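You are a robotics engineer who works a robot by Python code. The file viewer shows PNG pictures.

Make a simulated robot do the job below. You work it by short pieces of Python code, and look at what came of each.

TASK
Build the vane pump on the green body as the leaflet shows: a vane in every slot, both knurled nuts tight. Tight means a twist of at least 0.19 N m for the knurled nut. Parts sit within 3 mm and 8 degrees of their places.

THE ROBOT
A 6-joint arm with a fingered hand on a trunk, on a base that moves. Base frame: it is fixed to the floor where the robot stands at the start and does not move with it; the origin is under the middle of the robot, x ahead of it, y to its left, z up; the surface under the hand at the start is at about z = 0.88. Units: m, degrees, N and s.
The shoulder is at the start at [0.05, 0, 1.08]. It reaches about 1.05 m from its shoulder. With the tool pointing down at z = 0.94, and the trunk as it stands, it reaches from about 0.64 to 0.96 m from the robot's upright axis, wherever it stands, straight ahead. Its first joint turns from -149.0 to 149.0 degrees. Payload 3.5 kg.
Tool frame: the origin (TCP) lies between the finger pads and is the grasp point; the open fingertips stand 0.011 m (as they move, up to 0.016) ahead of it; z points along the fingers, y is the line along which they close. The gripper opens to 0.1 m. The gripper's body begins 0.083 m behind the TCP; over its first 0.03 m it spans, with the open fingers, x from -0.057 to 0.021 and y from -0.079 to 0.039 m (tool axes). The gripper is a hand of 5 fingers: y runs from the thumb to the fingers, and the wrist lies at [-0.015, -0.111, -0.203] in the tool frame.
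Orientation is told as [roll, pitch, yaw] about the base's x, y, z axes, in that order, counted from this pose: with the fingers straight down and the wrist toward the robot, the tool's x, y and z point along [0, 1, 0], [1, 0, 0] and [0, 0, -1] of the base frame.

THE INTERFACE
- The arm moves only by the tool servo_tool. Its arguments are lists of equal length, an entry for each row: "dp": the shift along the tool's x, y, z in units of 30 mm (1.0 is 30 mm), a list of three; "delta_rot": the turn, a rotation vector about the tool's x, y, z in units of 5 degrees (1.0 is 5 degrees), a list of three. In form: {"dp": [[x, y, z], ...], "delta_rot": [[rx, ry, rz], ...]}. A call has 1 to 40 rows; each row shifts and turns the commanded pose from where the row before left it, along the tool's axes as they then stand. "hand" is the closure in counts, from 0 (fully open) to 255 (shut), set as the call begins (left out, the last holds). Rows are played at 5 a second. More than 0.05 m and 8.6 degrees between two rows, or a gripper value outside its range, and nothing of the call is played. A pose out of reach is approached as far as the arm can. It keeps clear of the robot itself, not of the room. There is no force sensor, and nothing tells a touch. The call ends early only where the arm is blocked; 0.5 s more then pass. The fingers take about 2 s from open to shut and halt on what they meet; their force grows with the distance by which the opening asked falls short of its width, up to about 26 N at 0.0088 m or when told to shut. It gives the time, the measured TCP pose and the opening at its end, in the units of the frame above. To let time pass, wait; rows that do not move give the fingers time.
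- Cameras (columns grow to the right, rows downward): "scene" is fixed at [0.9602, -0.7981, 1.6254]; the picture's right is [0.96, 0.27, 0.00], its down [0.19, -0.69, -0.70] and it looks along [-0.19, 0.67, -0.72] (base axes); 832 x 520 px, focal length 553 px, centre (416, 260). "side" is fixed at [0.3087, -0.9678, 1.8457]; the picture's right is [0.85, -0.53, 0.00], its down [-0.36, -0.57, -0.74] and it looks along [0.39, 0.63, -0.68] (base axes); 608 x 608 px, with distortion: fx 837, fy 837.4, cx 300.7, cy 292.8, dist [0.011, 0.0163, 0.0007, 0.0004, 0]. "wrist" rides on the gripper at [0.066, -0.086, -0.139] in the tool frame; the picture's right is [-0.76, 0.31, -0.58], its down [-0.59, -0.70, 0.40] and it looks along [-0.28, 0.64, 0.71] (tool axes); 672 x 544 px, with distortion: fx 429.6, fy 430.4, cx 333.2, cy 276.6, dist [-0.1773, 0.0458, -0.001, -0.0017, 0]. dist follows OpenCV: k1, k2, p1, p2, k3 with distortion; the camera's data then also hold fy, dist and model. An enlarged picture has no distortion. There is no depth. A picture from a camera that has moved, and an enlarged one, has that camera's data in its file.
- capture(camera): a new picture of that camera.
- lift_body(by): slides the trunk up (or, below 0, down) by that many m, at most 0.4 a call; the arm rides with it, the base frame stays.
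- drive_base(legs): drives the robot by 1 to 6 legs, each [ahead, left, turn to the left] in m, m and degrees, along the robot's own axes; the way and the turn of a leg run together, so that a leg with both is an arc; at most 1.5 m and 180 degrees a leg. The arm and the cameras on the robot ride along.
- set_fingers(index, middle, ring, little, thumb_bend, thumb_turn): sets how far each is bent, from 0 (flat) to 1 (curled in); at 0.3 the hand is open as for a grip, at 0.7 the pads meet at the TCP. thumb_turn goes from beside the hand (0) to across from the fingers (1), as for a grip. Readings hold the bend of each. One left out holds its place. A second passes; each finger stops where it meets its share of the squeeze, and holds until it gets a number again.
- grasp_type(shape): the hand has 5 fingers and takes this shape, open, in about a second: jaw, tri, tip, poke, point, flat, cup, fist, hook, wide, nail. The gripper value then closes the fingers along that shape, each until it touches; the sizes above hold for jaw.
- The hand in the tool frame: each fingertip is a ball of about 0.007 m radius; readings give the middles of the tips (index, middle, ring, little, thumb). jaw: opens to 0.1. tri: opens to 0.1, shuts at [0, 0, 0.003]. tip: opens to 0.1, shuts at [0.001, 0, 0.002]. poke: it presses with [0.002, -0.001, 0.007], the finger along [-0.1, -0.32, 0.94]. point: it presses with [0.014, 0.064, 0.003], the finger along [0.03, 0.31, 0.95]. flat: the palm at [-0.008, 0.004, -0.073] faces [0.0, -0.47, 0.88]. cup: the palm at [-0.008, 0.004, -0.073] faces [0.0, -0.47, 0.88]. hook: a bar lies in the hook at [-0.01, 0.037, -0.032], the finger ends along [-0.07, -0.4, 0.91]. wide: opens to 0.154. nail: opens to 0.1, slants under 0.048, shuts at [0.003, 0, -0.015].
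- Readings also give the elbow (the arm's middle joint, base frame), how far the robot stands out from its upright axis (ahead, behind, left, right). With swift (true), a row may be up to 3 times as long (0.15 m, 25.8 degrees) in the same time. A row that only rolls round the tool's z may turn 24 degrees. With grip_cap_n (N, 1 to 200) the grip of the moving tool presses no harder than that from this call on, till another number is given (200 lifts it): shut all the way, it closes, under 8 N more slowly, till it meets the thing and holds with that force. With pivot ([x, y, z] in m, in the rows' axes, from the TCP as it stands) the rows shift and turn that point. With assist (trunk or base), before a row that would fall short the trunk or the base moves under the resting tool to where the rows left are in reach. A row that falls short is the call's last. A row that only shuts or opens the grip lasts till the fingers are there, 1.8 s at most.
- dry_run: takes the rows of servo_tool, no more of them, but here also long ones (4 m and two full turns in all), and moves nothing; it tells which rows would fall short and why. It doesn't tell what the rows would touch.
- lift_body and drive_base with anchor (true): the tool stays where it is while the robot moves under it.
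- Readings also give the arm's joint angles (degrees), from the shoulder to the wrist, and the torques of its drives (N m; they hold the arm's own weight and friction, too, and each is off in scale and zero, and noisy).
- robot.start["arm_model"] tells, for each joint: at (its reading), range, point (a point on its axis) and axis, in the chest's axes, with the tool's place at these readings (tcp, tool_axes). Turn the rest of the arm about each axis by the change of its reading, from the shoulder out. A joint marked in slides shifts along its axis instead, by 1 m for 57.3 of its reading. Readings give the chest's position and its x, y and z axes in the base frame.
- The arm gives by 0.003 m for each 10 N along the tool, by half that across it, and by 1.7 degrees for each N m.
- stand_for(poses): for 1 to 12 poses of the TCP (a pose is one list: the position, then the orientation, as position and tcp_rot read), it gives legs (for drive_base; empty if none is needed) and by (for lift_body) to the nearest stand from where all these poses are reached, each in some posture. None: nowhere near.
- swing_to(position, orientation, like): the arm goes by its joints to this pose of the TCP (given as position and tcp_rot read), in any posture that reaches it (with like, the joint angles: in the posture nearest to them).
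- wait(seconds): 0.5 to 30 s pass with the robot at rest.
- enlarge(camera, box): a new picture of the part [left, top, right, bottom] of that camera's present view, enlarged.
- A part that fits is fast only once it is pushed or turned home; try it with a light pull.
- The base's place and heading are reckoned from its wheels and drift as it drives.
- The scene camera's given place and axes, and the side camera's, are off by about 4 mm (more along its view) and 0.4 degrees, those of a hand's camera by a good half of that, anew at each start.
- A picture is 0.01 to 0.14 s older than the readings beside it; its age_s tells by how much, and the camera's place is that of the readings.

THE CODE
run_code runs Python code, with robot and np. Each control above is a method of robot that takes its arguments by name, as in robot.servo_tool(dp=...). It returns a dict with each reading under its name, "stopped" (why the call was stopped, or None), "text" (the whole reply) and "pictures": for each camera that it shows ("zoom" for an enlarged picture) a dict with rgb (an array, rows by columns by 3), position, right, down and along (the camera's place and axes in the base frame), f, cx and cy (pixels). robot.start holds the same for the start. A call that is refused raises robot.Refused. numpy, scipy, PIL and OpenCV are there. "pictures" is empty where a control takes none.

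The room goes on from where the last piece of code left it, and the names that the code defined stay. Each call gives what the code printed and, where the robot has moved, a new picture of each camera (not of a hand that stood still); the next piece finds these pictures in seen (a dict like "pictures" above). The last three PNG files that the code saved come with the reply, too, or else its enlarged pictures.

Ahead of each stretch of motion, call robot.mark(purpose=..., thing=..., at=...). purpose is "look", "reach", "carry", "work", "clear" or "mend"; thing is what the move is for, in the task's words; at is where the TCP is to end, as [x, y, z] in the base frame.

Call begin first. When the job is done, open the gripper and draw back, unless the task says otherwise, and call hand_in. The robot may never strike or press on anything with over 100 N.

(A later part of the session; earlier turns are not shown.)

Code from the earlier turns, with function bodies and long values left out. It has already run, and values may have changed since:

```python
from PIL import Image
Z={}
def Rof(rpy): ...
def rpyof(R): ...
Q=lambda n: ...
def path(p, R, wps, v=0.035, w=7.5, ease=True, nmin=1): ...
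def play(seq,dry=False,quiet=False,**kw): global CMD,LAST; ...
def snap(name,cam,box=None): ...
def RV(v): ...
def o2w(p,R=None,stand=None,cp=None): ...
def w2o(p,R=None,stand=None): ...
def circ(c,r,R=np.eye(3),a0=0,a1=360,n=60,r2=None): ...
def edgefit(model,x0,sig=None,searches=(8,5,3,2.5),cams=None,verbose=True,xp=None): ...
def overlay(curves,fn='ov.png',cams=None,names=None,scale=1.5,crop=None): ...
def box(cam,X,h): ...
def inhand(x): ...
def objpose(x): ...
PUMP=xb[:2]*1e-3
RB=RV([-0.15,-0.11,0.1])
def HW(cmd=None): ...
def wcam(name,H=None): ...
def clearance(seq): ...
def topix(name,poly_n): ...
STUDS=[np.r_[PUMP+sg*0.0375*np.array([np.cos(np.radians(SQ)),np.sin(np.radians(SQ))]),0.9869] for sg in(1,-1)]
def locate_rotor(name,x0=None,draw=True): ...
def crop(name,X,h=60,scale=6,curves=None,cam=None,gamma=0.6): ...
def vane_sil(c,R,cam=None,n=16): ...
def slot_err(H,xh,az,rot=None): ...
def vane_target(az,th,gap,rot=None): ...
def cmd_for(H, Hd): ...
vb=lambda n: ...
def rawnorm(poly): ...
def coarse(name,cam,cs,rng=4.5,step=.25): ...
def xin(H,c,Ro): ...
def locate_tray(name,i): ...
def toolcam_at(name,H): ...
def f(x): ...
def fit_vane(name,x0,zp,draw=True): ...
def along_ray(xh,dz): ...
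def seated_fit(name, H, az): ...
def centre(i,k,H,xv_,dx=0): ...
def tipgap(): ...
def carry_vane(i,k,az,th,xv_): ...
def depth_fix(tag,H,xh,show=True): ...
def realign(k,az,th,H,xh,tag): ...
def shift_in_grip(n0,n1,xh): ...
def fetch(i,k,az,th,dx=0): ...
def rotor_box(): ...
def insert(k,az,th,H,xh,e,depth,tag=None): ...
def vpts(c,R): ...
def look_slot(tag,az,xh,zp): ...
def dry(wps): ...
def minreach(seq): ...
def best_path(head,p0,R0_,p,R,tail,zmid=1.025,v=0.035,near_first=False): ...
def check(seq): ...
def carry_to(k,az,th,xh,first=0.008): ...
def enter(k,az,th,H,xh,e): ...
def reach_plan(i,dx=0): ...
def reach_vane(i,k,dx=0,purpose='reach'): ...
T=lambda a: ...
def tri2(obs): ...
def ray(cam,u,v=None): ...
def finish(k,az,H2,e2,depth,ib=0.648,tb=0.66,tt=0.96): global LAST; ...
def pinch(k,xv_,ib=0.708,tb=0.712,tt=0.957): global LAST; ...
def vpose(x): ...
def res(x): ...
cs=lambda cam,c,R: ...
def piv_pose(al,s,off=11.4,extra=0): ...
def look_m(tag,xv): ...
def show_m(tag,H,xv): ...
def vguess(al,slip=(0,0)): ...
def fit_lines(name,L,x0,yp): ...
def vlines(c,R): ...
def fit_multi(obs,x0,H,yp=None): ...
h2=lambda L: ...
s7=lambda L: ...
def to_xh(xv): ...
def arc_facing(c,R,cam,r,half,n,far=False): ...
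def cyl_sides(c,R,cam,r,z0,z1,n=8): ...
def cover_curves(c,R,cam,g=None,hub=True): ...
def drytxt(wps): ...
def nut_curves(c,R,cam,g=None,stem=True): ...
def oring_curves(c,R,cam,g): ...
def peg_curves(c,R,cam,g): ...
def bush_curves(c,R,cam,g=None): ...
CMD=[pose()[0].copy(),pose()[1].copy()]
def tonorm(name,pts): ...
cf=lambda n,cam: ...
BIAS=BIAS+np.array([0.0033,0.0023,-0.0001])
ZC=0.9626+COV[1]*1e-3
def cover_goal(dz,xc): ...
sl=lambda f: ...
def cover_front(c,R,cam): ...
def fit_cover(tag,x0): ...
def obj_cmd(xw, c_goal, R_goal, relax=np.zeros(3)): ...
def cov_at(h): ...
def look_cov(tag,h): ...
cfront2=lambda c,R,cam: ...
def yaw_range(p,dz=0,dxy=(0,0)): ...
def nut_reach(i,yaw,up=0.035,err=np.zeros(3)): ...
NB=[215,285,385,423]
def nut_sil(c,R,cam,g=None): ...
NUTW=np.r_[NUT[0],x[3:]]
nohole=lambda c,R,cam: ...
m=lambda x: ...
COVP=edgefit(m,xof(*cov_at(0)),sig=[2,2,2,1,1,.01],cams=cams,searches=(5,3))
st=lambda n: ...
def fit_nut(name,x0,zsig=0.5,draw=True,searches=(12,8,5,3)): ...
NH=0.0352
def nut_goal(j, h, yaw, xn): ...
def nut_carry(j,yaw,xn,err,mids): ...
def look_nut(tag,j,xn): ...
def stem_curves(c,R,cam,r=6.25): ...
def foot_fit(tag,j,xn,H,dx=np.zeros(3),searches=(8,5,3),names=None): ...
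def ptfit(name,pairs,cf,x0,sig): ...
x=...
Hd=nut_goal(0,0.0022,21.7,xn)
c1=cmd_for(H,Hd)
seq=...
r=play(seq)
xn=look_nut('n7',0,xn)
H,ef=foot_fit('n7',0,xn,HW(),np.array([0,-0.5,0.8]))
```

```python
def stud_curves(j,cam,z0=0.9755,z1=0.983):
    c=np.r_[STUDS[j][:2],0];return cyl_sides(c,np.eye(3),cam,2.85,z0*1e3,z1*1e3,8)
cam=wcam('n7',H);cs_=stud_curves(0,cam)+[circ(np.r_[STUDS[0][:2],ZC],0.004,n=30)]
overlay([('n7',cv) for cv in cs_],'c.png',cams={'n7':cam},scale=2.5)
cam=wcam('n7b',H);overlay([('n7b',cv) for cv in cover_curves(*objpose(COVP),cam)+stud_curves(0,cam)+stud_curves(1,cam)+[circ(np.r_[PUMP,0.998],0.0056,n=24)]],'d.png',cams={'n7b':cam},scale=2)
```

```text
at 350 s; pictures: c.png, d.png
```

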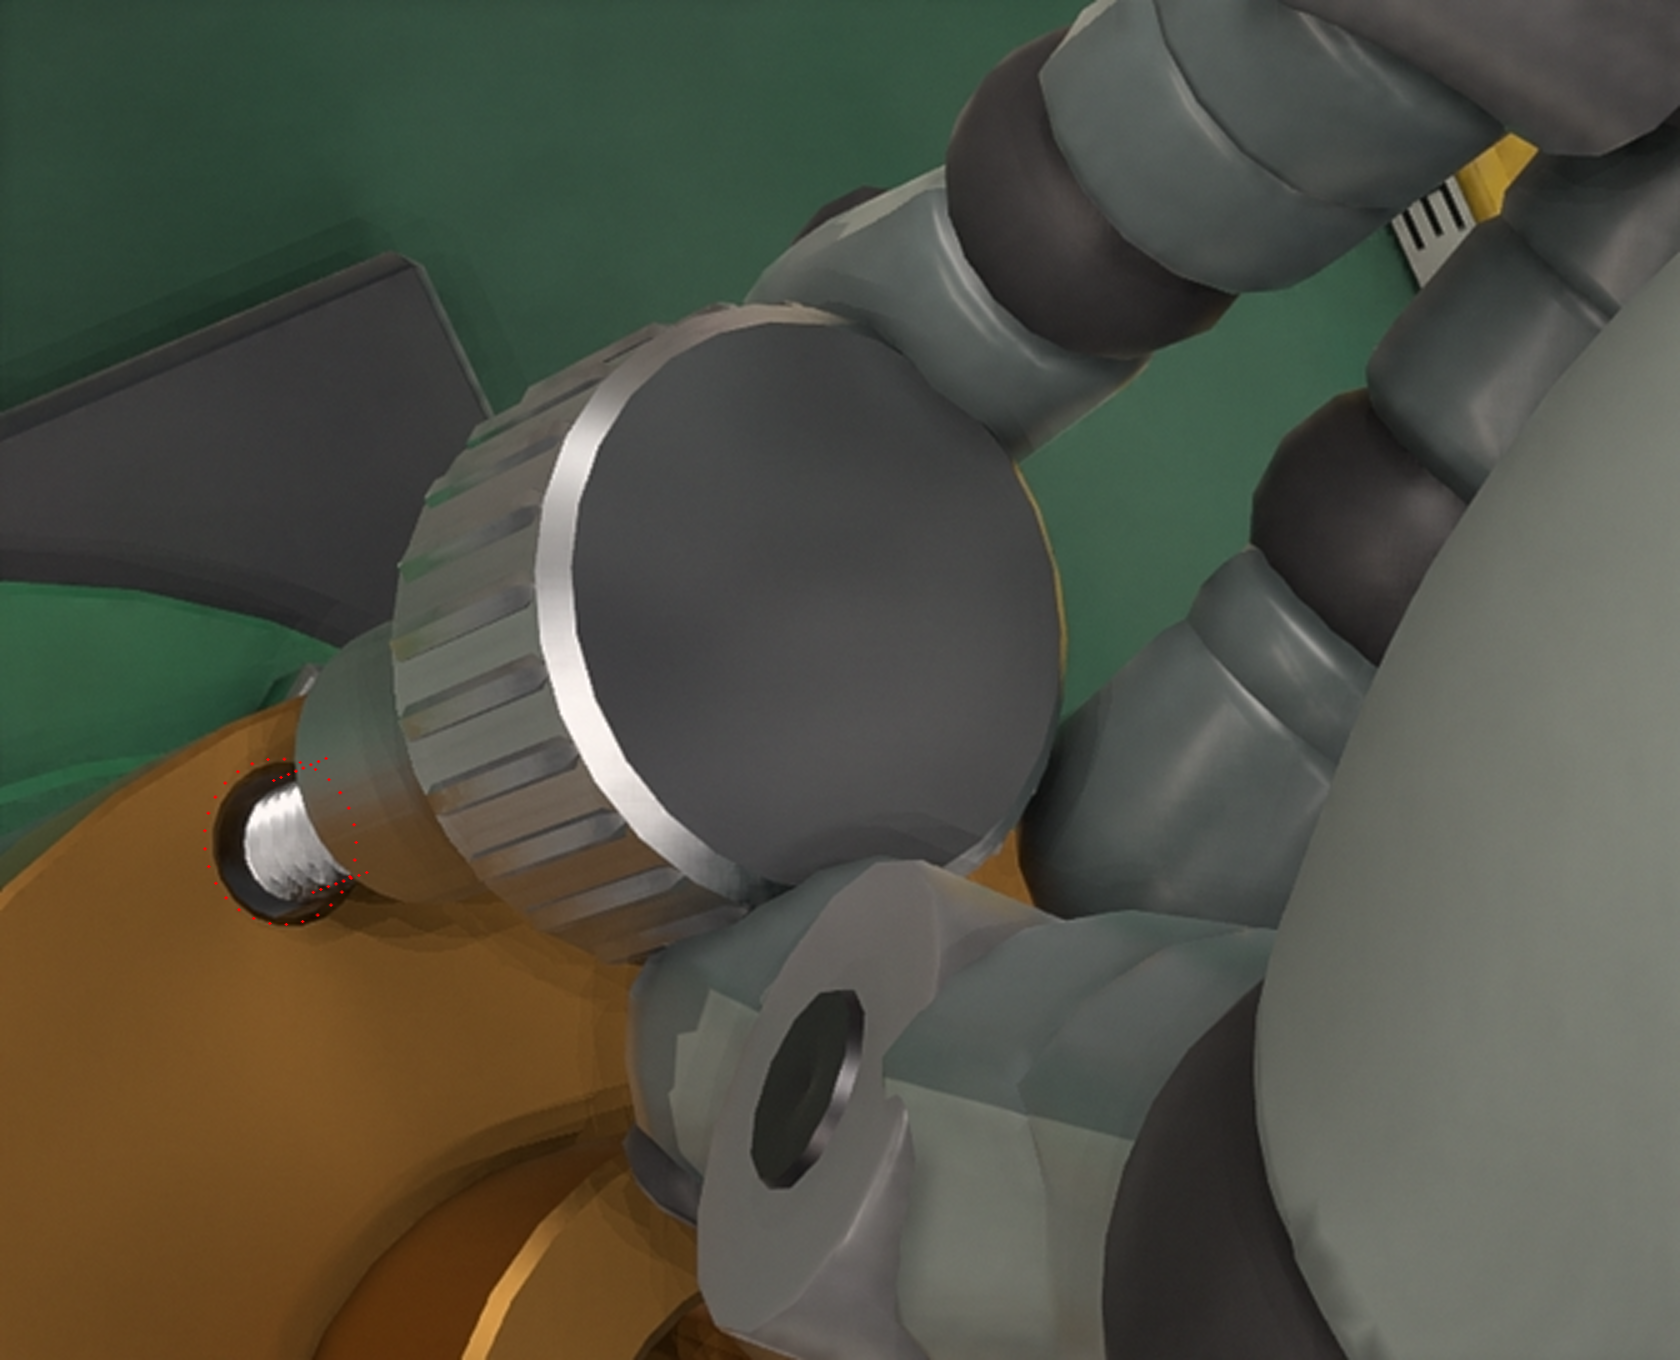

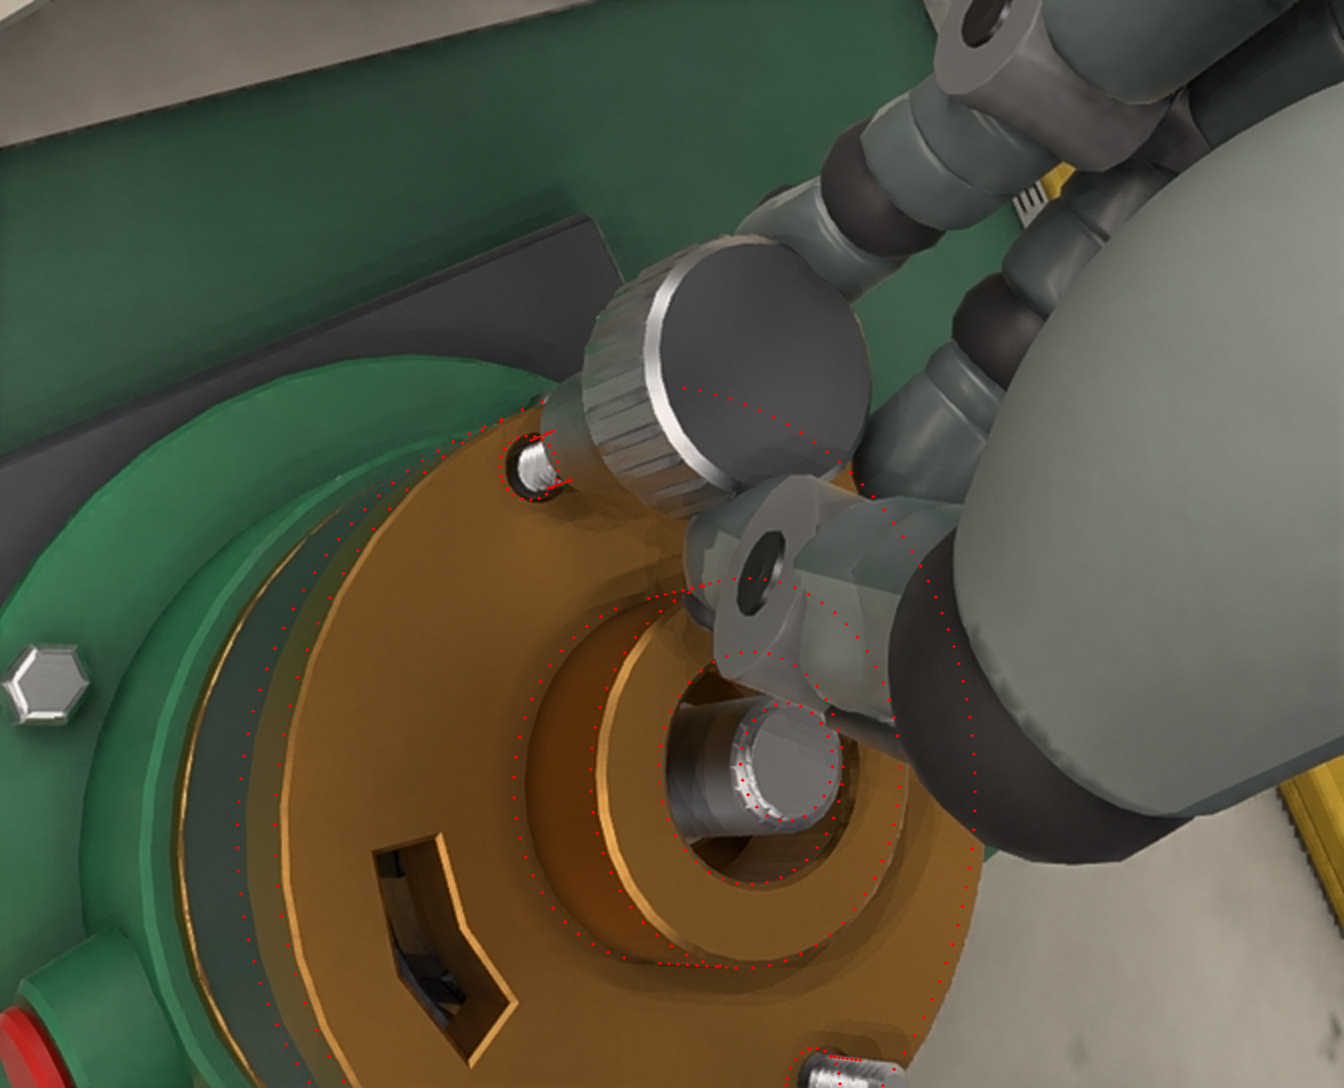

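```python
c0=CMD[0]+np.array([0.4,-1.5,0])*1e-3
seq=[(c0-[0,0,d*1e-3],CMD[1]) for d in(1.0,2.2,3.6,5.0,6.2)]
robot.mark(purpose='carry',thing='first knurled nut',at=seq[-1][0].tolist())
r=play(seq);print(r['fingertips'],r['grip_width'],r['joint torques'])
xn=look_nut('n8',0,xn);H,ef=foot_fit('n8',0,xn,HW(),np.array([0.3,0,1.5]))
```

```text
t 350.9 pos [ 0.5218 -0.1833  1.0157] rot [-1.9, 3.0, 21.4] err mm [1.3 0.1 2. ] deg [0.35 0.33 0.01] w 0.0042 stop None
[[0.0096, 0.0135, 0.0042], [-0.0096, 0.0013, 0.0022], [-0.0226, -0.0197, -0.0549], [-0.0322, -0.0166, -0.0626], [0.0006, -0.0153, 0.0036]] 0.0042 [-0.61, 15.93, -1.38, 0.72, -0.38, 0.35, 0.0]
fit [10.92 -3.93 -3.28 -3.    3.49] n 147 of 190 medabs 0.51 sd [0.06 0.1  0.18 0.09 0.09]
fit [-0.17 -0.42  1.85] n 82 of 92 medabs 0.48 sd [0.06 0.12 0.14]
foot vs stud top [-0.13 -0.6  -2.94] lean [ 0.14 -0.98]
n8sc crop origin 316 154 scale 4
n8sd crop origin 202 196 scale 4
at 351 s; pictures: scene, wrist, side, ov.png, c.png
```

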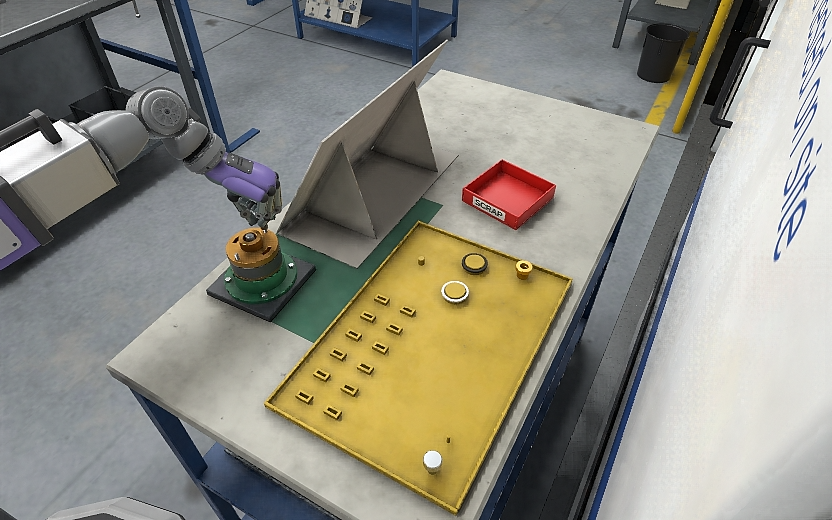

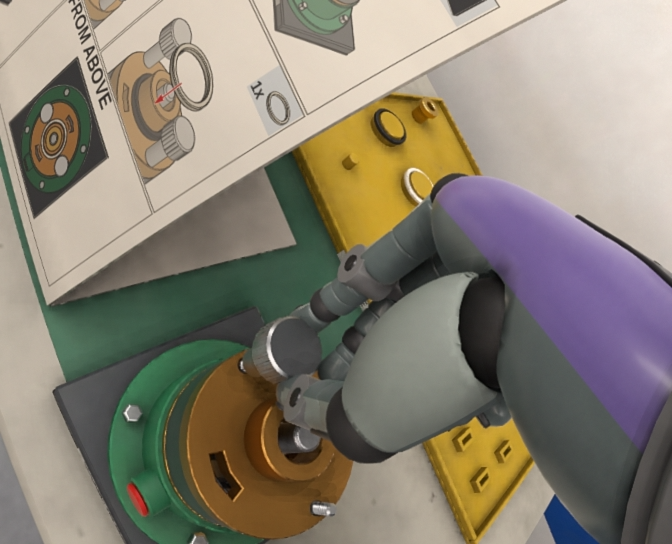

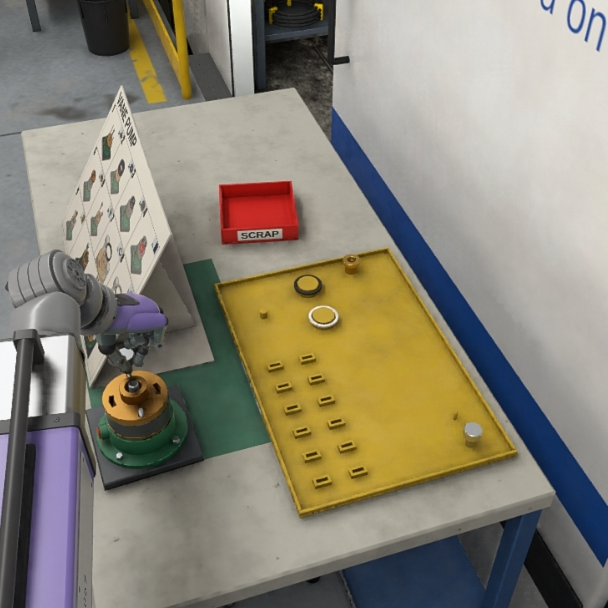

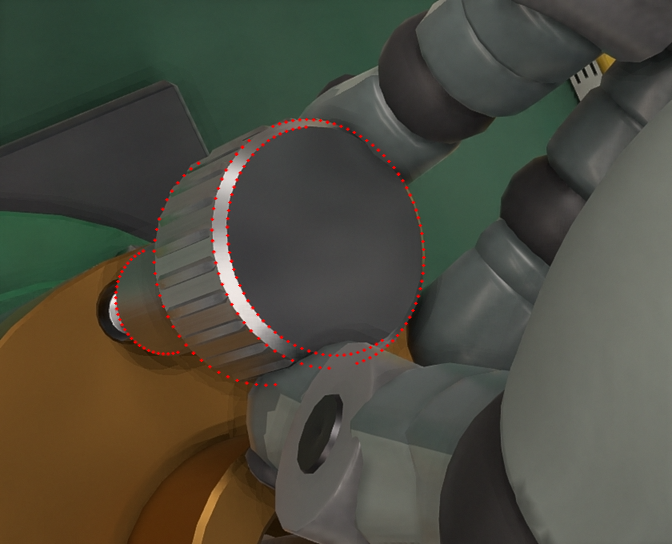

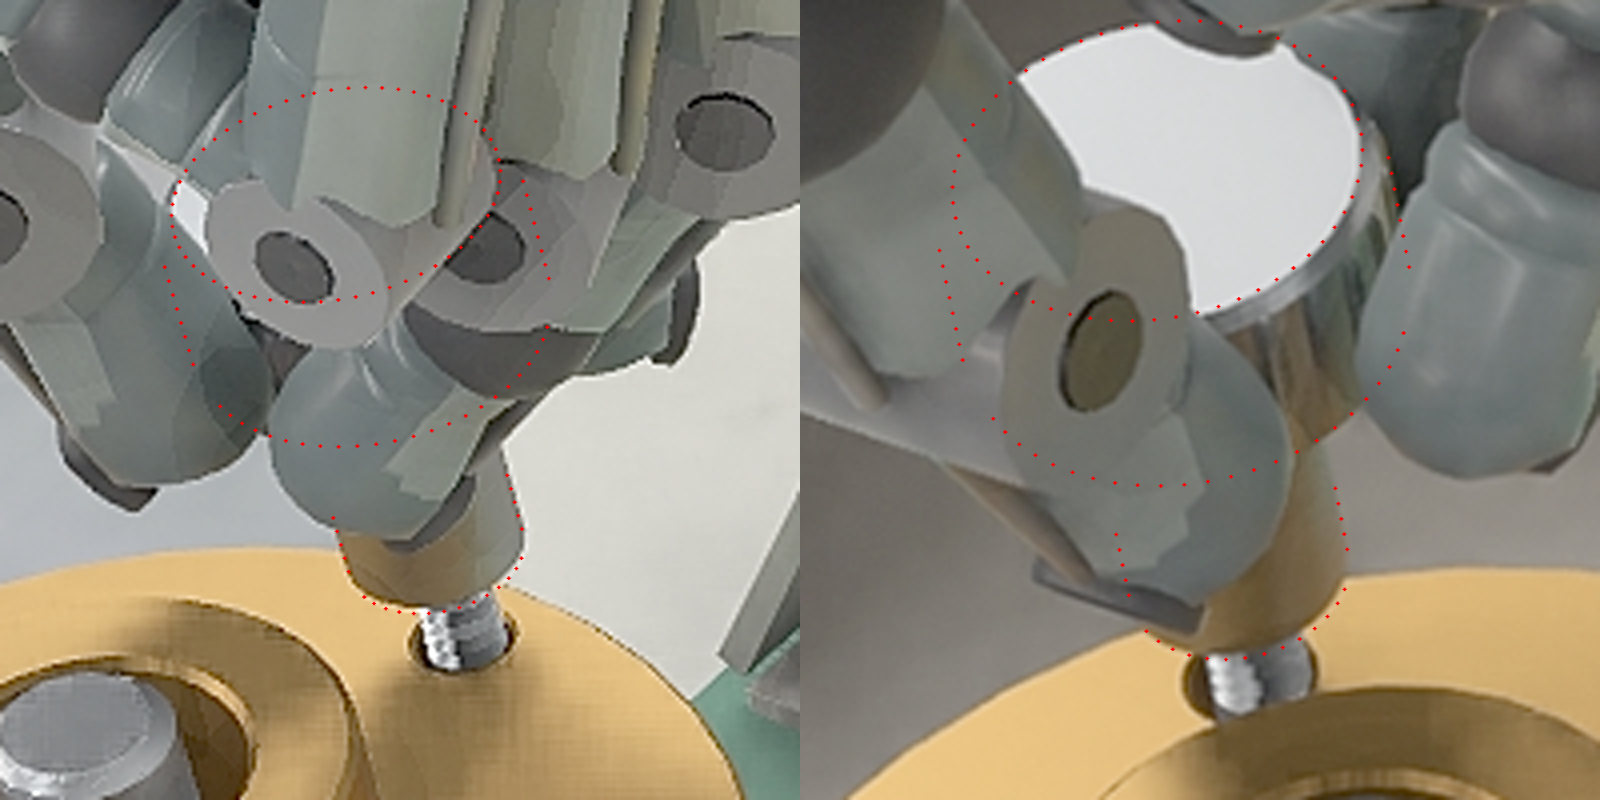

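```python
c0=CMD[0]+np.array([0.1,0.3,0])*1e-3
seq=[(c0-[0,0,d*1e-3],CMD[1]) for d in(1.5,3,4.5,5.5)]
r=play(seq);print(r['fingertips'],r['grip_width'],r['joint torques'])
xn=look_nut('n9',0,xn);H,ef=foot_fit('n9',0,xn,HW(),np.array([0.,-0.3,2.5]))
```

```text
t 351.8 pos [ 0.5213 -0.1805  1.009 ] rot [-2.0, 3.0, 21.4] err mm [0.7 2.6 0.8] deg [0.25 0.29 0.02] w 0.0043 stop None
[[0.0096, 0.0135, 0.0042], [-0.0096, 0.0013, 0.0022], [-0.0226, -0.0197, -0.0549], [-0.0322, -0.0166, -0.0626], [0.0006, -0.0153, 0.0036]] 0.0043 [-1.26, 14.42, -1.34, 1.13, -0.03, 0.37, 0.01]
fit [11.25 -3.59 -3.56 -2.38  2.16] n 153 of 190 medabs 0.39 sd [0.05 0.08 0.15 0.08 0.1 ]
fit [0.02 0.14 2.04] n 82 of 92 medabs 0.55 sd [0.06 0.12 0.14]
foot vs stud top [ 0.31 -0.2  -8.  ] lean [0.23 0.49]
n9sc crop origin 316 154 scale 4
n9sd crop origin 202 196 scale 4
at 352 s; pictures: scene, wrist, side, ov.png, c.png
```

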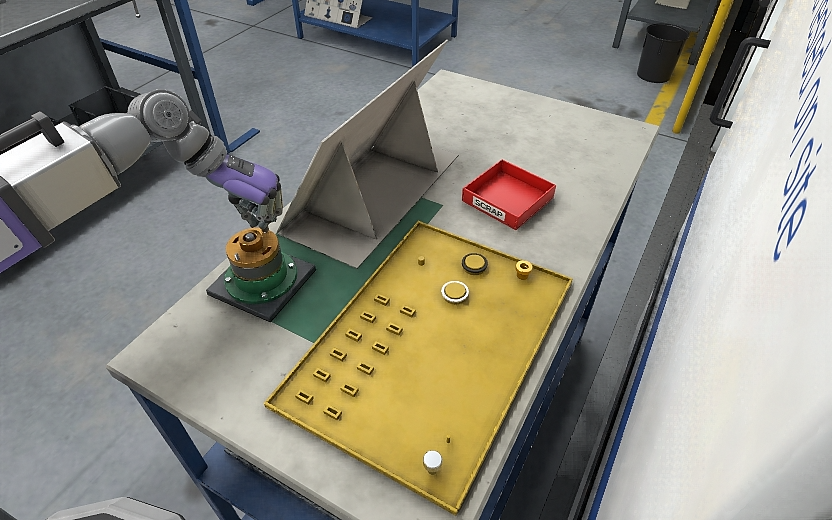

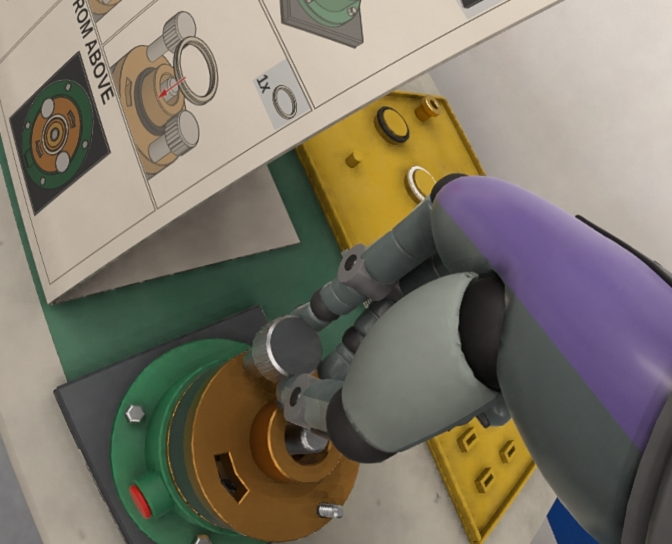

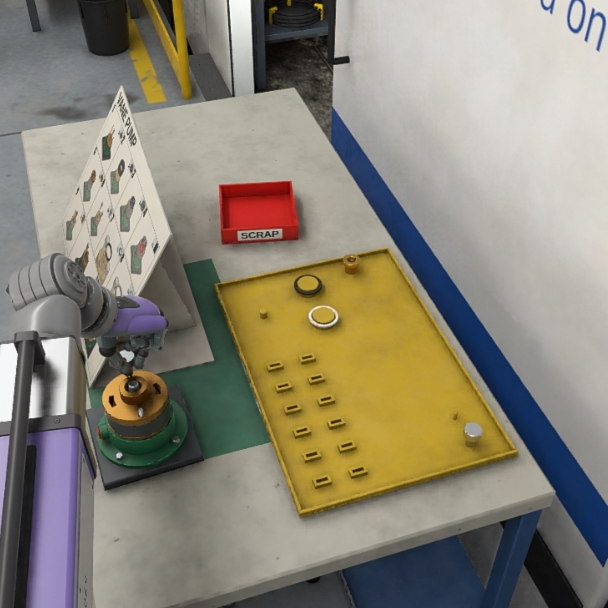

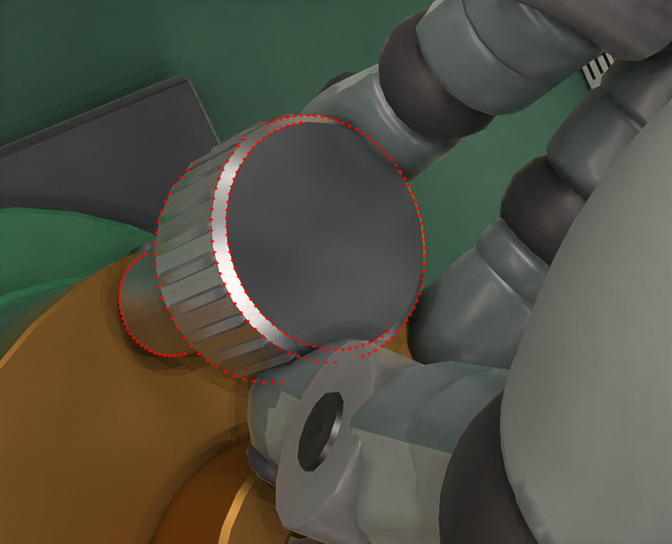

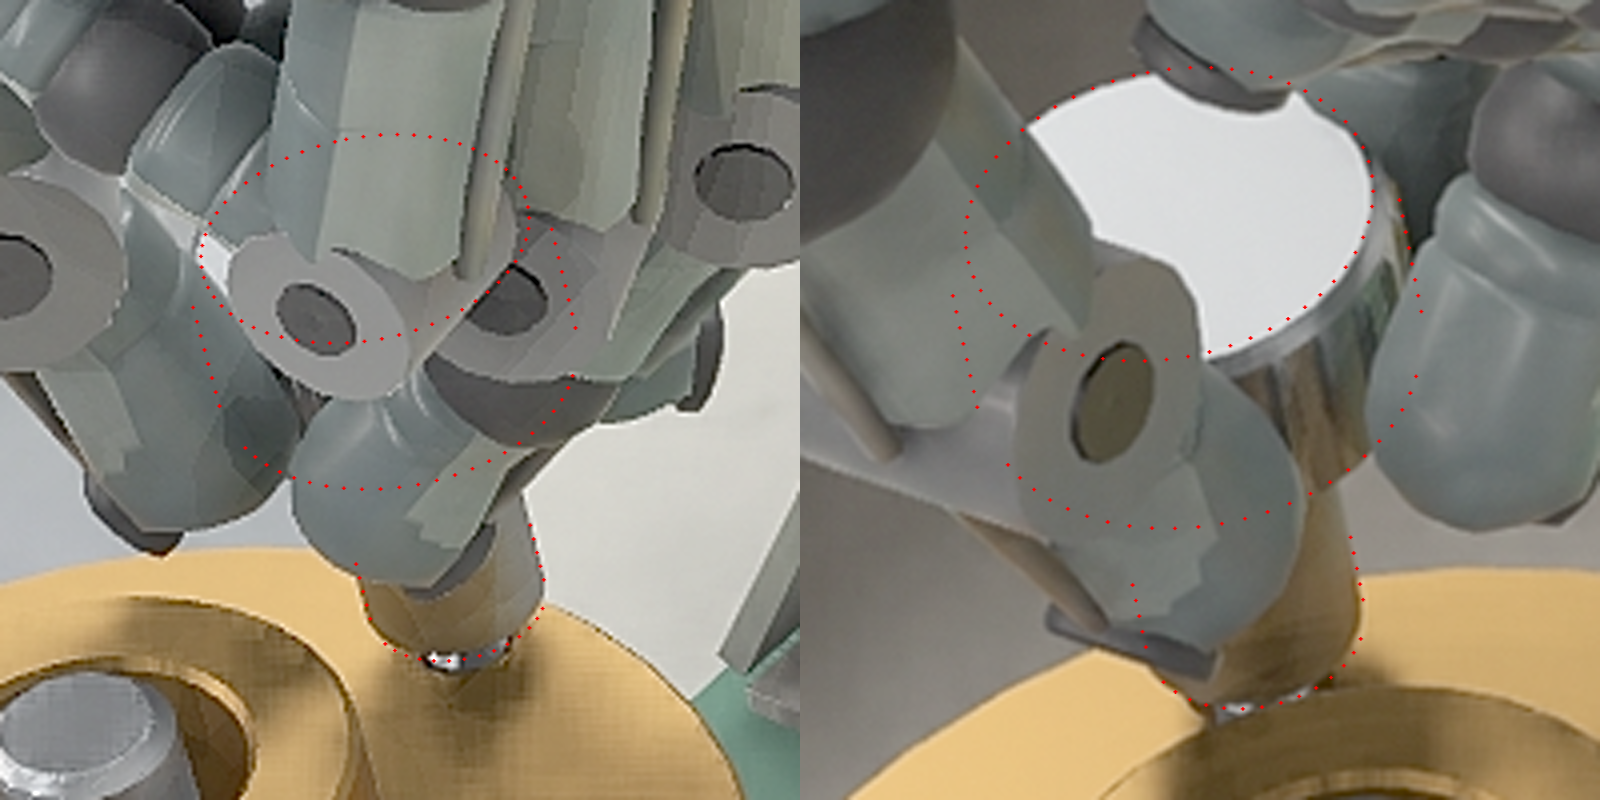

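```python
NTOP=[1.0141,None]
def yawof(R): return rpyof(o2w(np.zeros(3),RB@R)[1])[2]
def at_stud(j,z,yaw,err=np.zeros(3)):
    p,R=w2o(np.r_[STUDS[j][:2],z]-err,Rof([0,0,yaw]));return p-BIAS,RB.T@R
robot.mark(purpose='work',thing='first knurled nut',at=at_stud(0,1.0115,128)[0].tolist())
r=play([tuple(CMD)],hand=158);print(r['fingertips'],r['grip_width']);assert r['grip_width']>0.033
ERR=np.array([-0.0005,0,0.0018])
seq=path(CMD[0],CMD[1],[at_stud(0,1.0125,40,ERR),at_stud(0,1.0115,128,ERR+[-0.001,0.001,0.0003])],0.005,8.4);seq+=[seq[-1]];print(len(seq),clearance(seq));check(seq)
r=play(seq);print(r['joint angles'],r['joint torques'])
MN=None
snap('t1','wrist',NB);snap('t1b','wrist',[130,260,430,503]);snap('t1sc','scene',box('scene',STUDS[0]+[0,0,0.01],70))
H=HW();top=np.r_[STUDS[0][:2],NTOP[0]];x0=xin(H,top,np.eye(3));x0[5]=0;print(x0)
xn=fit_nut('t1',x0,zsig=2,searches=(20,14,8,5,3))
Image.fromarray(np.hstack([crop('t1sc',STUDS[0]+[0,0,0.008],136,2,nut_curves(top,np.eye(3),Q('t1sc'))),Z['t1b']['rgb']])).save('c.png')
```

```text
t 353.5 pos [ 0.5217 -0.181   1.0083] rot [-1.9, 3.0, 21.4] err mm [1.1 2.1 0.1] deg [0.35 0.33 0.01] w 0.0383 stop None
[[0.0091, 0.0259, 0.0038], [-0.0097, 0.0262, 0.0029], [-0.0229, -0.0165, -0.0425], [-0.0326, -0.0166, -0.0516], [0.0, -0.0271, 0.0028]] 0.0383
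16 (np.float64(0.020217311209700516), (5, 5))
t 357.0 pos [ 0.5151 -0.1735  1.0109] rot [-0.3, -0.2, 127.6] err mm [0.8 1.2 2.1] deg [ 0.19 -0.22 -0.13] w 0.0383 stop None
[-52.7, 93.9, 0.0, 8.2, 36.2, -84.4, -76.6] [-0.44, 17.75, -0.88, 0.87, 0.88, 0.21, 0.07]
[ 0.5664  1.7115 -4.7     0.     -0.      0.    ]
fit [-0.58  0.34 -3.75  1.67 -1.01] n 127 of 190 medabs 0.78 sd [0.09 0.11 0.18 0.09 0.1 ]
t1sc crop origin 283 128 scale 2
at 357 s; pictures: scene, wrist, side, ov.png, c.png
```

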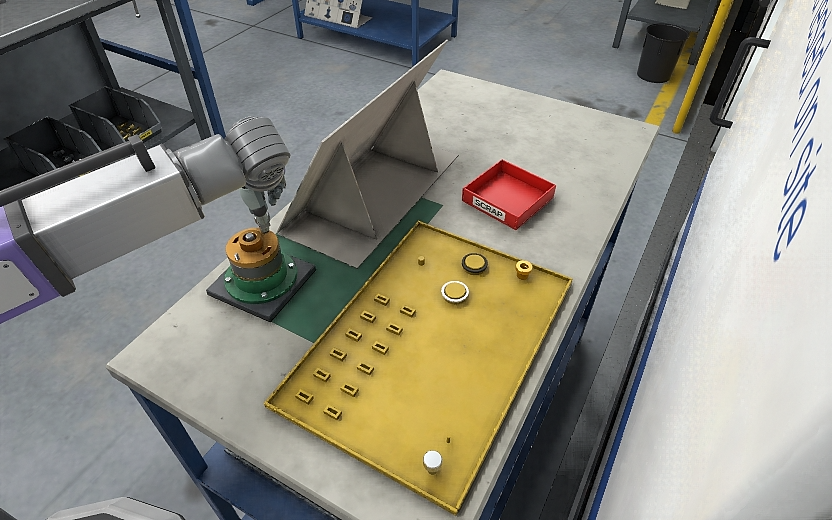

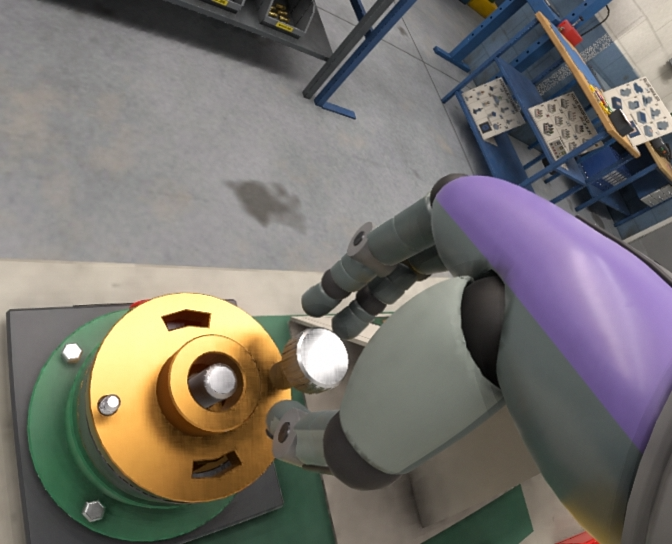

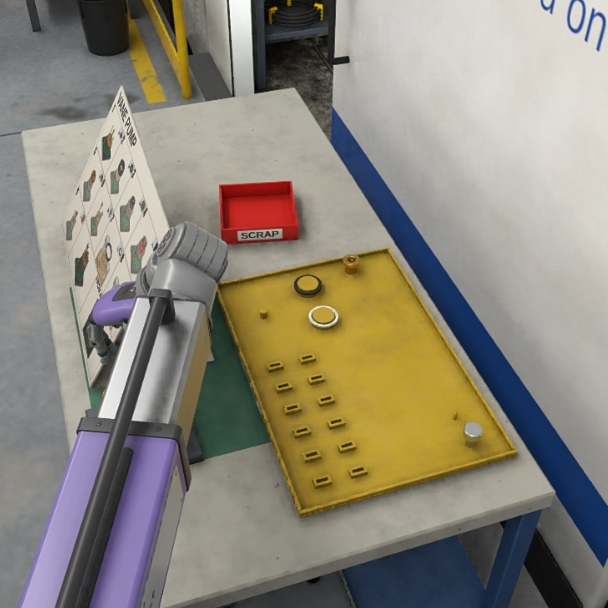

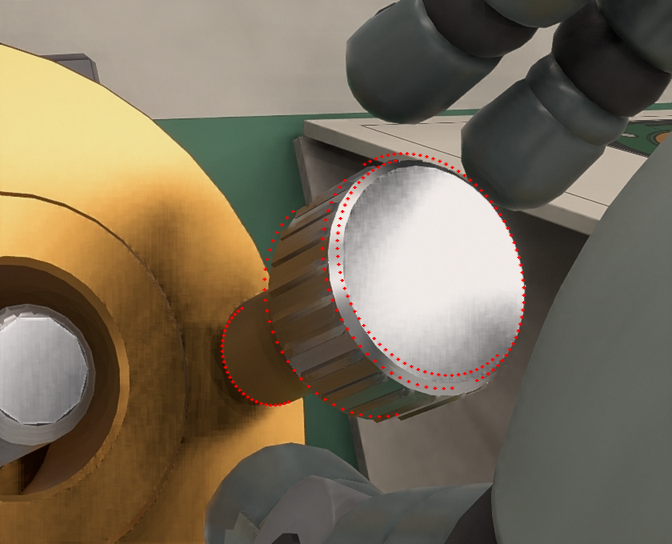

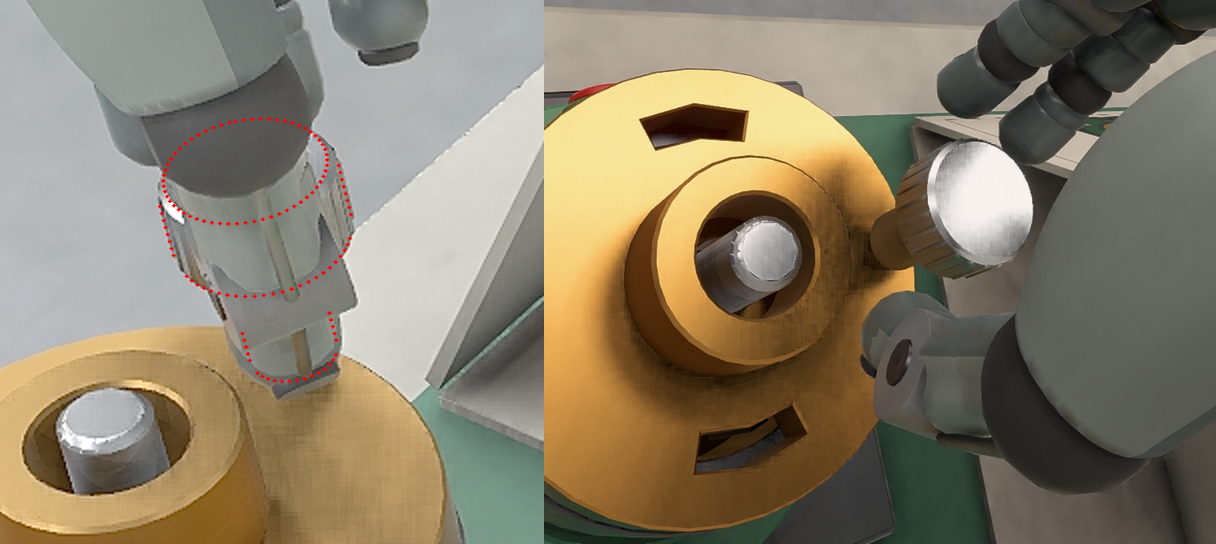

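```python
def rolls(c0,a,step=12,d0=np.zeros(3),d1=np.zeros(3),edge=7.0):
    # pure rolls by a degrees (about world z); the shifts d0, d1 ride on the slow first and last rows
    sg=np.sign(a);n=int(np.ceil((abs(a)-2*edge)/step));ang=np.r_[edge,edge+np.linspace(0,abs(a)-2*edge,n+1)[1:],abs(a)]*sg
    return [(c0[0]+d0+(d1 if k==len(ang)-1 else 0),c0[1]@RV([0,0,-t])) for k,t in enumerate(ang)]
r=play([tuple(CMD)],hand=255,grip_cap_n=12);print(r['fingertips'],r['grip_width'])
snap('t2','wrist',NB)
seq=rolls(CMD,-186,12,np.array([0.0006,-0.0005,-0.0012]),np.array([0.0006,-0.0005,0]));check(seq);print(len(seq),clearance(seq))
r=play(seq);print(r['fingertips'],r['grip_width'],r['joint torques'],r['joint angles'])
def look_t(tag,j):
    X=STUDS[j]+[0,0,0.005];snap(tag,'wrist',NB);snap(tag+'sc','scene',box('scene',X,70));snap(tag+'sd','side',box('side',X,51))
look_t('t3',0)
Image.fromarray(np.hstack([crop(n,STUDS[0]+[0,0,0.004],100,4,stem_curves(np.r_[STUDS[0][:2],NTOP[0]],np.eye(3),Q(n))) for n in('t3sc','t3sd')])).save('c.png')
Image.fromarray(np.hstack([Z['t2']['rgb'],Z['t3']['rgb']])).save('d.png')
```

```text
t 358.3 pos [ 0.5152 -0.1736  1.0106] rot [-0.2, -0.1, 127.5] err mm [0.9 1.1 1.8] deg [ 0.05 -0.21 -0.22] w 0.0191 stop None
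[[0.0092, 0.0153, 0.0034], [-0.0088, 0.0172, 0.0031], [-0.0226, -0.0174, -0.0432], [-0.0327, -0.017, -0.0501], [0.0002, -0.0165, 0.0028]] 0.0191
17 (np.float64(0.020329019738492403), (5, 5))
t 362.1 pos [ 0.5173 -0.1714  1.0091] rot [0.5, 0.8, -58.3] err mm [1.8 4.3 1.5] deg [ 0.79 -0.11 -0.03] w 0.0157 stop None
[[0.0084, 0.0127, 0.0028], [-0.0089, 0.0154, 0.0034], [-0.0227, -0.0191, -0.055], [-0.0321, -0.017, -0.0634], [-0.001, -0.0192, 0.0028]] 0.0157 [3.07, 16.01, -1.07, -8.12, -0.93, -2.32, -0.01] [-71.0, 93.7, 0.0, 12.3, -30.9, -114.2, 120.6]
t3sc crop origin 316 162 scale 4
t3sd crop origin 207 207 scale 4
at 362 s; pictures: scene, wrist, side, c.png, d.png
```

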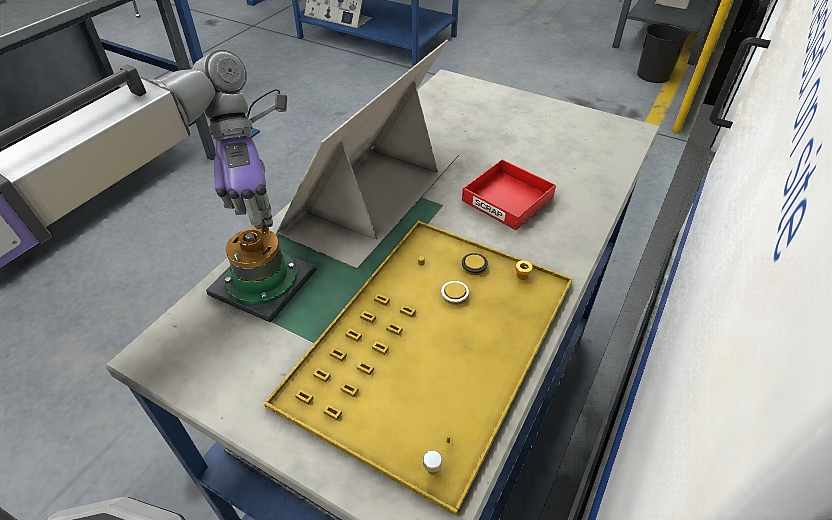

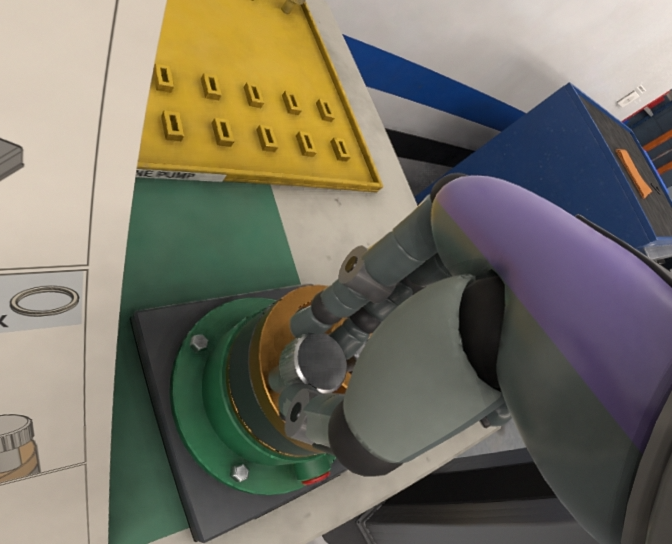

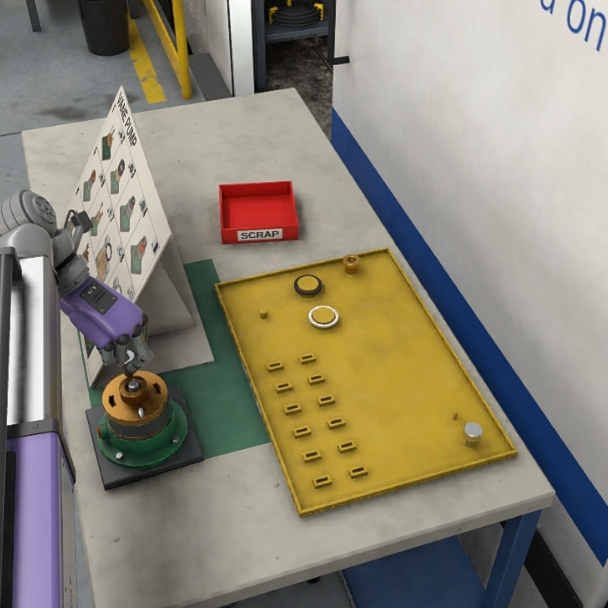

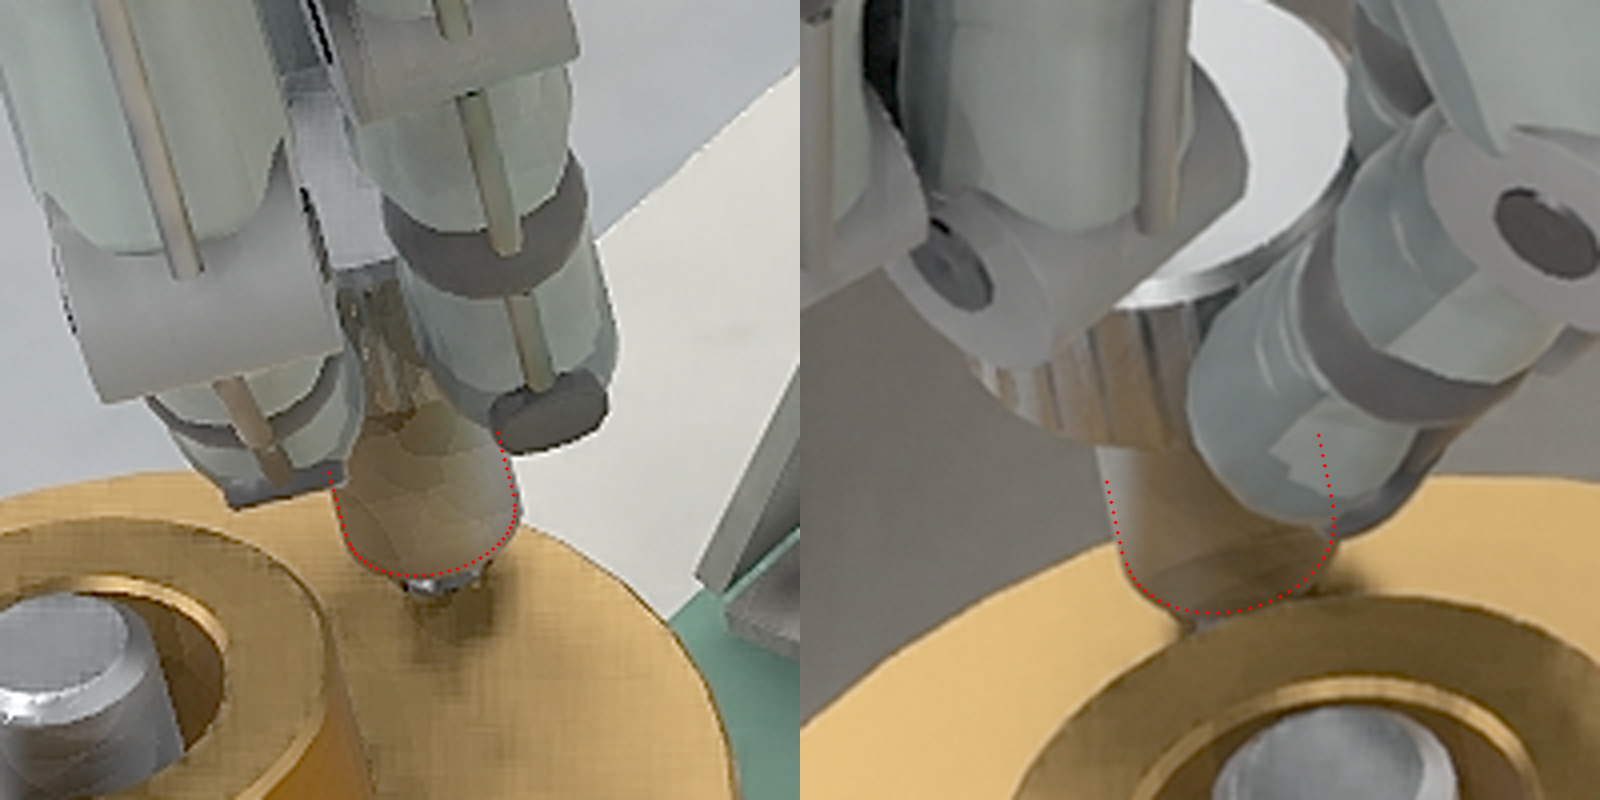

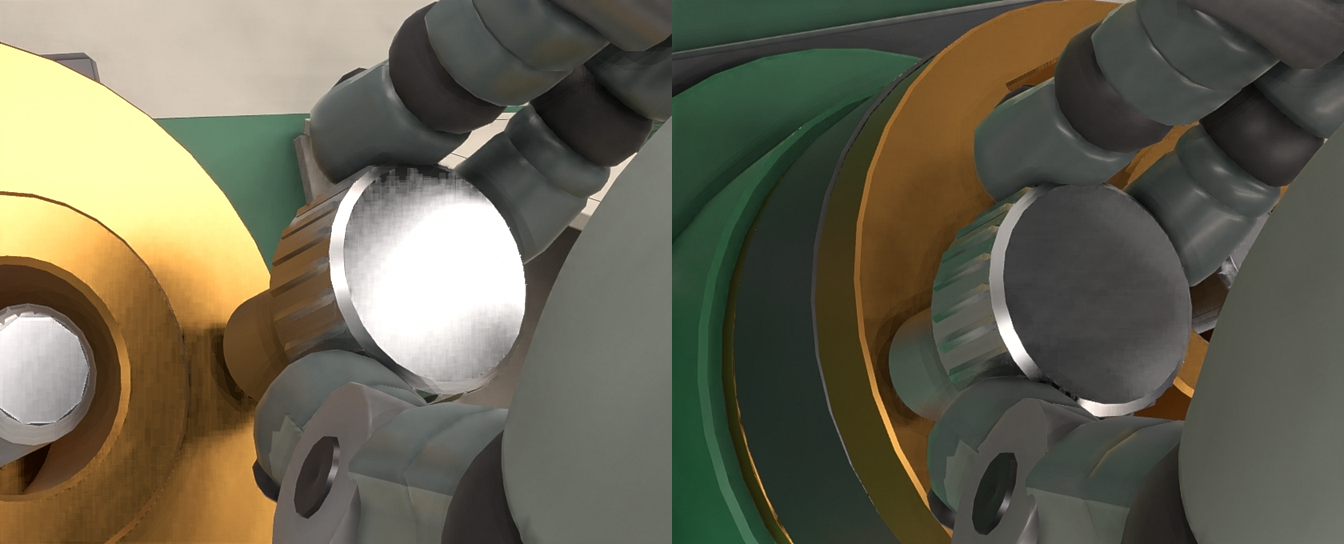

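```python
def nut_height(tag,j,z0,names=None):
    names=names or [tag+'sc'];cams={n:Q(n) for n in names}
    def cf(z,cam):
        c=np.r_[STUDS[j][:2],z*1e-3];return [arc_facing(c-[0,0,NH-0.0005],np.eye(3),cam,6.0,50,24)]
    x=edgefit(lambda x:[(n,cv) for n in names for cv in cf(x[0],cams[n])],[z0*1e3],sig=[2],cams=cams,searches=(4,3),verbose=False)
    print('foot over the cover %.2f mm'%(x[0]-NH*1e3-COVP[2]));return x[0]*1e-3
print(nut_height('n9',0,1.0141),nut_height('t3',0,1.0135))
NTOP[0]=1.0135;ERR=np.array([0,0,0.0018]);YH,YL=128,-55
def wind_back(j,yh,lift=0.002,hand=160):
    y0=yawof(CMD[1]);t=at_stud(j,NTOP[j]-0.003,y0,ERR);d=t[0]-CMD[0]
    seq=[tuple(CMD)]+rolls(CMD,yh-y0,17,d+[0,0,lift],np.array([0,0,-lift]),8.0);check(seq);assert clearance(seq)[0]>0.012
    return play(seq,hand=hand,quiet=True)
def stroke(j,yl,cap,step=13,drop=0.0006):
    seq=[tuple(CMD)]+rolls(CMD,yl-yawof(CMD[1]),step,np.array([0,0,-drop*.6]),np.array([0,0,-drop*.4]));check(seq)
    r=play(seq,hand=255,grip_cap_n=cap);print(r['fingertips'][:2],r['fingertips'][4],r['joint torques']);return r
r=wind_back(0,YH);print(r['time_s'],r['grip_width'],r['stopped']);snap('t4','wrist',NB)
r=stroke(0,YL,12);look_t('t5',0);NTOP[0]=nut_height('t5',0,NTOP[0]-0.0006)
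Image.fromarray(np.hstack([crop(n,STUDS[0]+[0,0,0.004],100,4,stem_curves(np.r_[STUDS[0][:2],NTOP[0]],np.eye(3),Q(n))) for n in('t5sc','t5sd')])).save('c.png')
Image.fromarray(np.hstack([Z['t4']['rgb'],Z['t5']['rgb']])).save('d.png')
```

```text
foot over the cover 3.69 mm
foot over the cover 2.93 mm
1.0139079720927766 1.01314842235579
366.1 0.0394 None
t 370.5 pos [ 0.5161 -0.1701  1.0091] rot [0.5, 0.3, -55.5] err mm [3.3 3.6 1.6] deg [ 0.38 -0.35 -0.23] w 0.015 stop None
[[0.0094, 0.0133, 0.003], [-0.0094, 0.0151, 0.0046]] [0.0007, -0.0182, 0.0034] [-0.83, 18.81, -1.47, -7.45, -0.26, -2.56, -0.29]
foot over the cover 2.62 mm
t5sc crop origin 316 162 scale 4
t5sd crop origin 207 207 scale 4
at 370 s; pictures: scene, wrist, side, c.png, d.png
```

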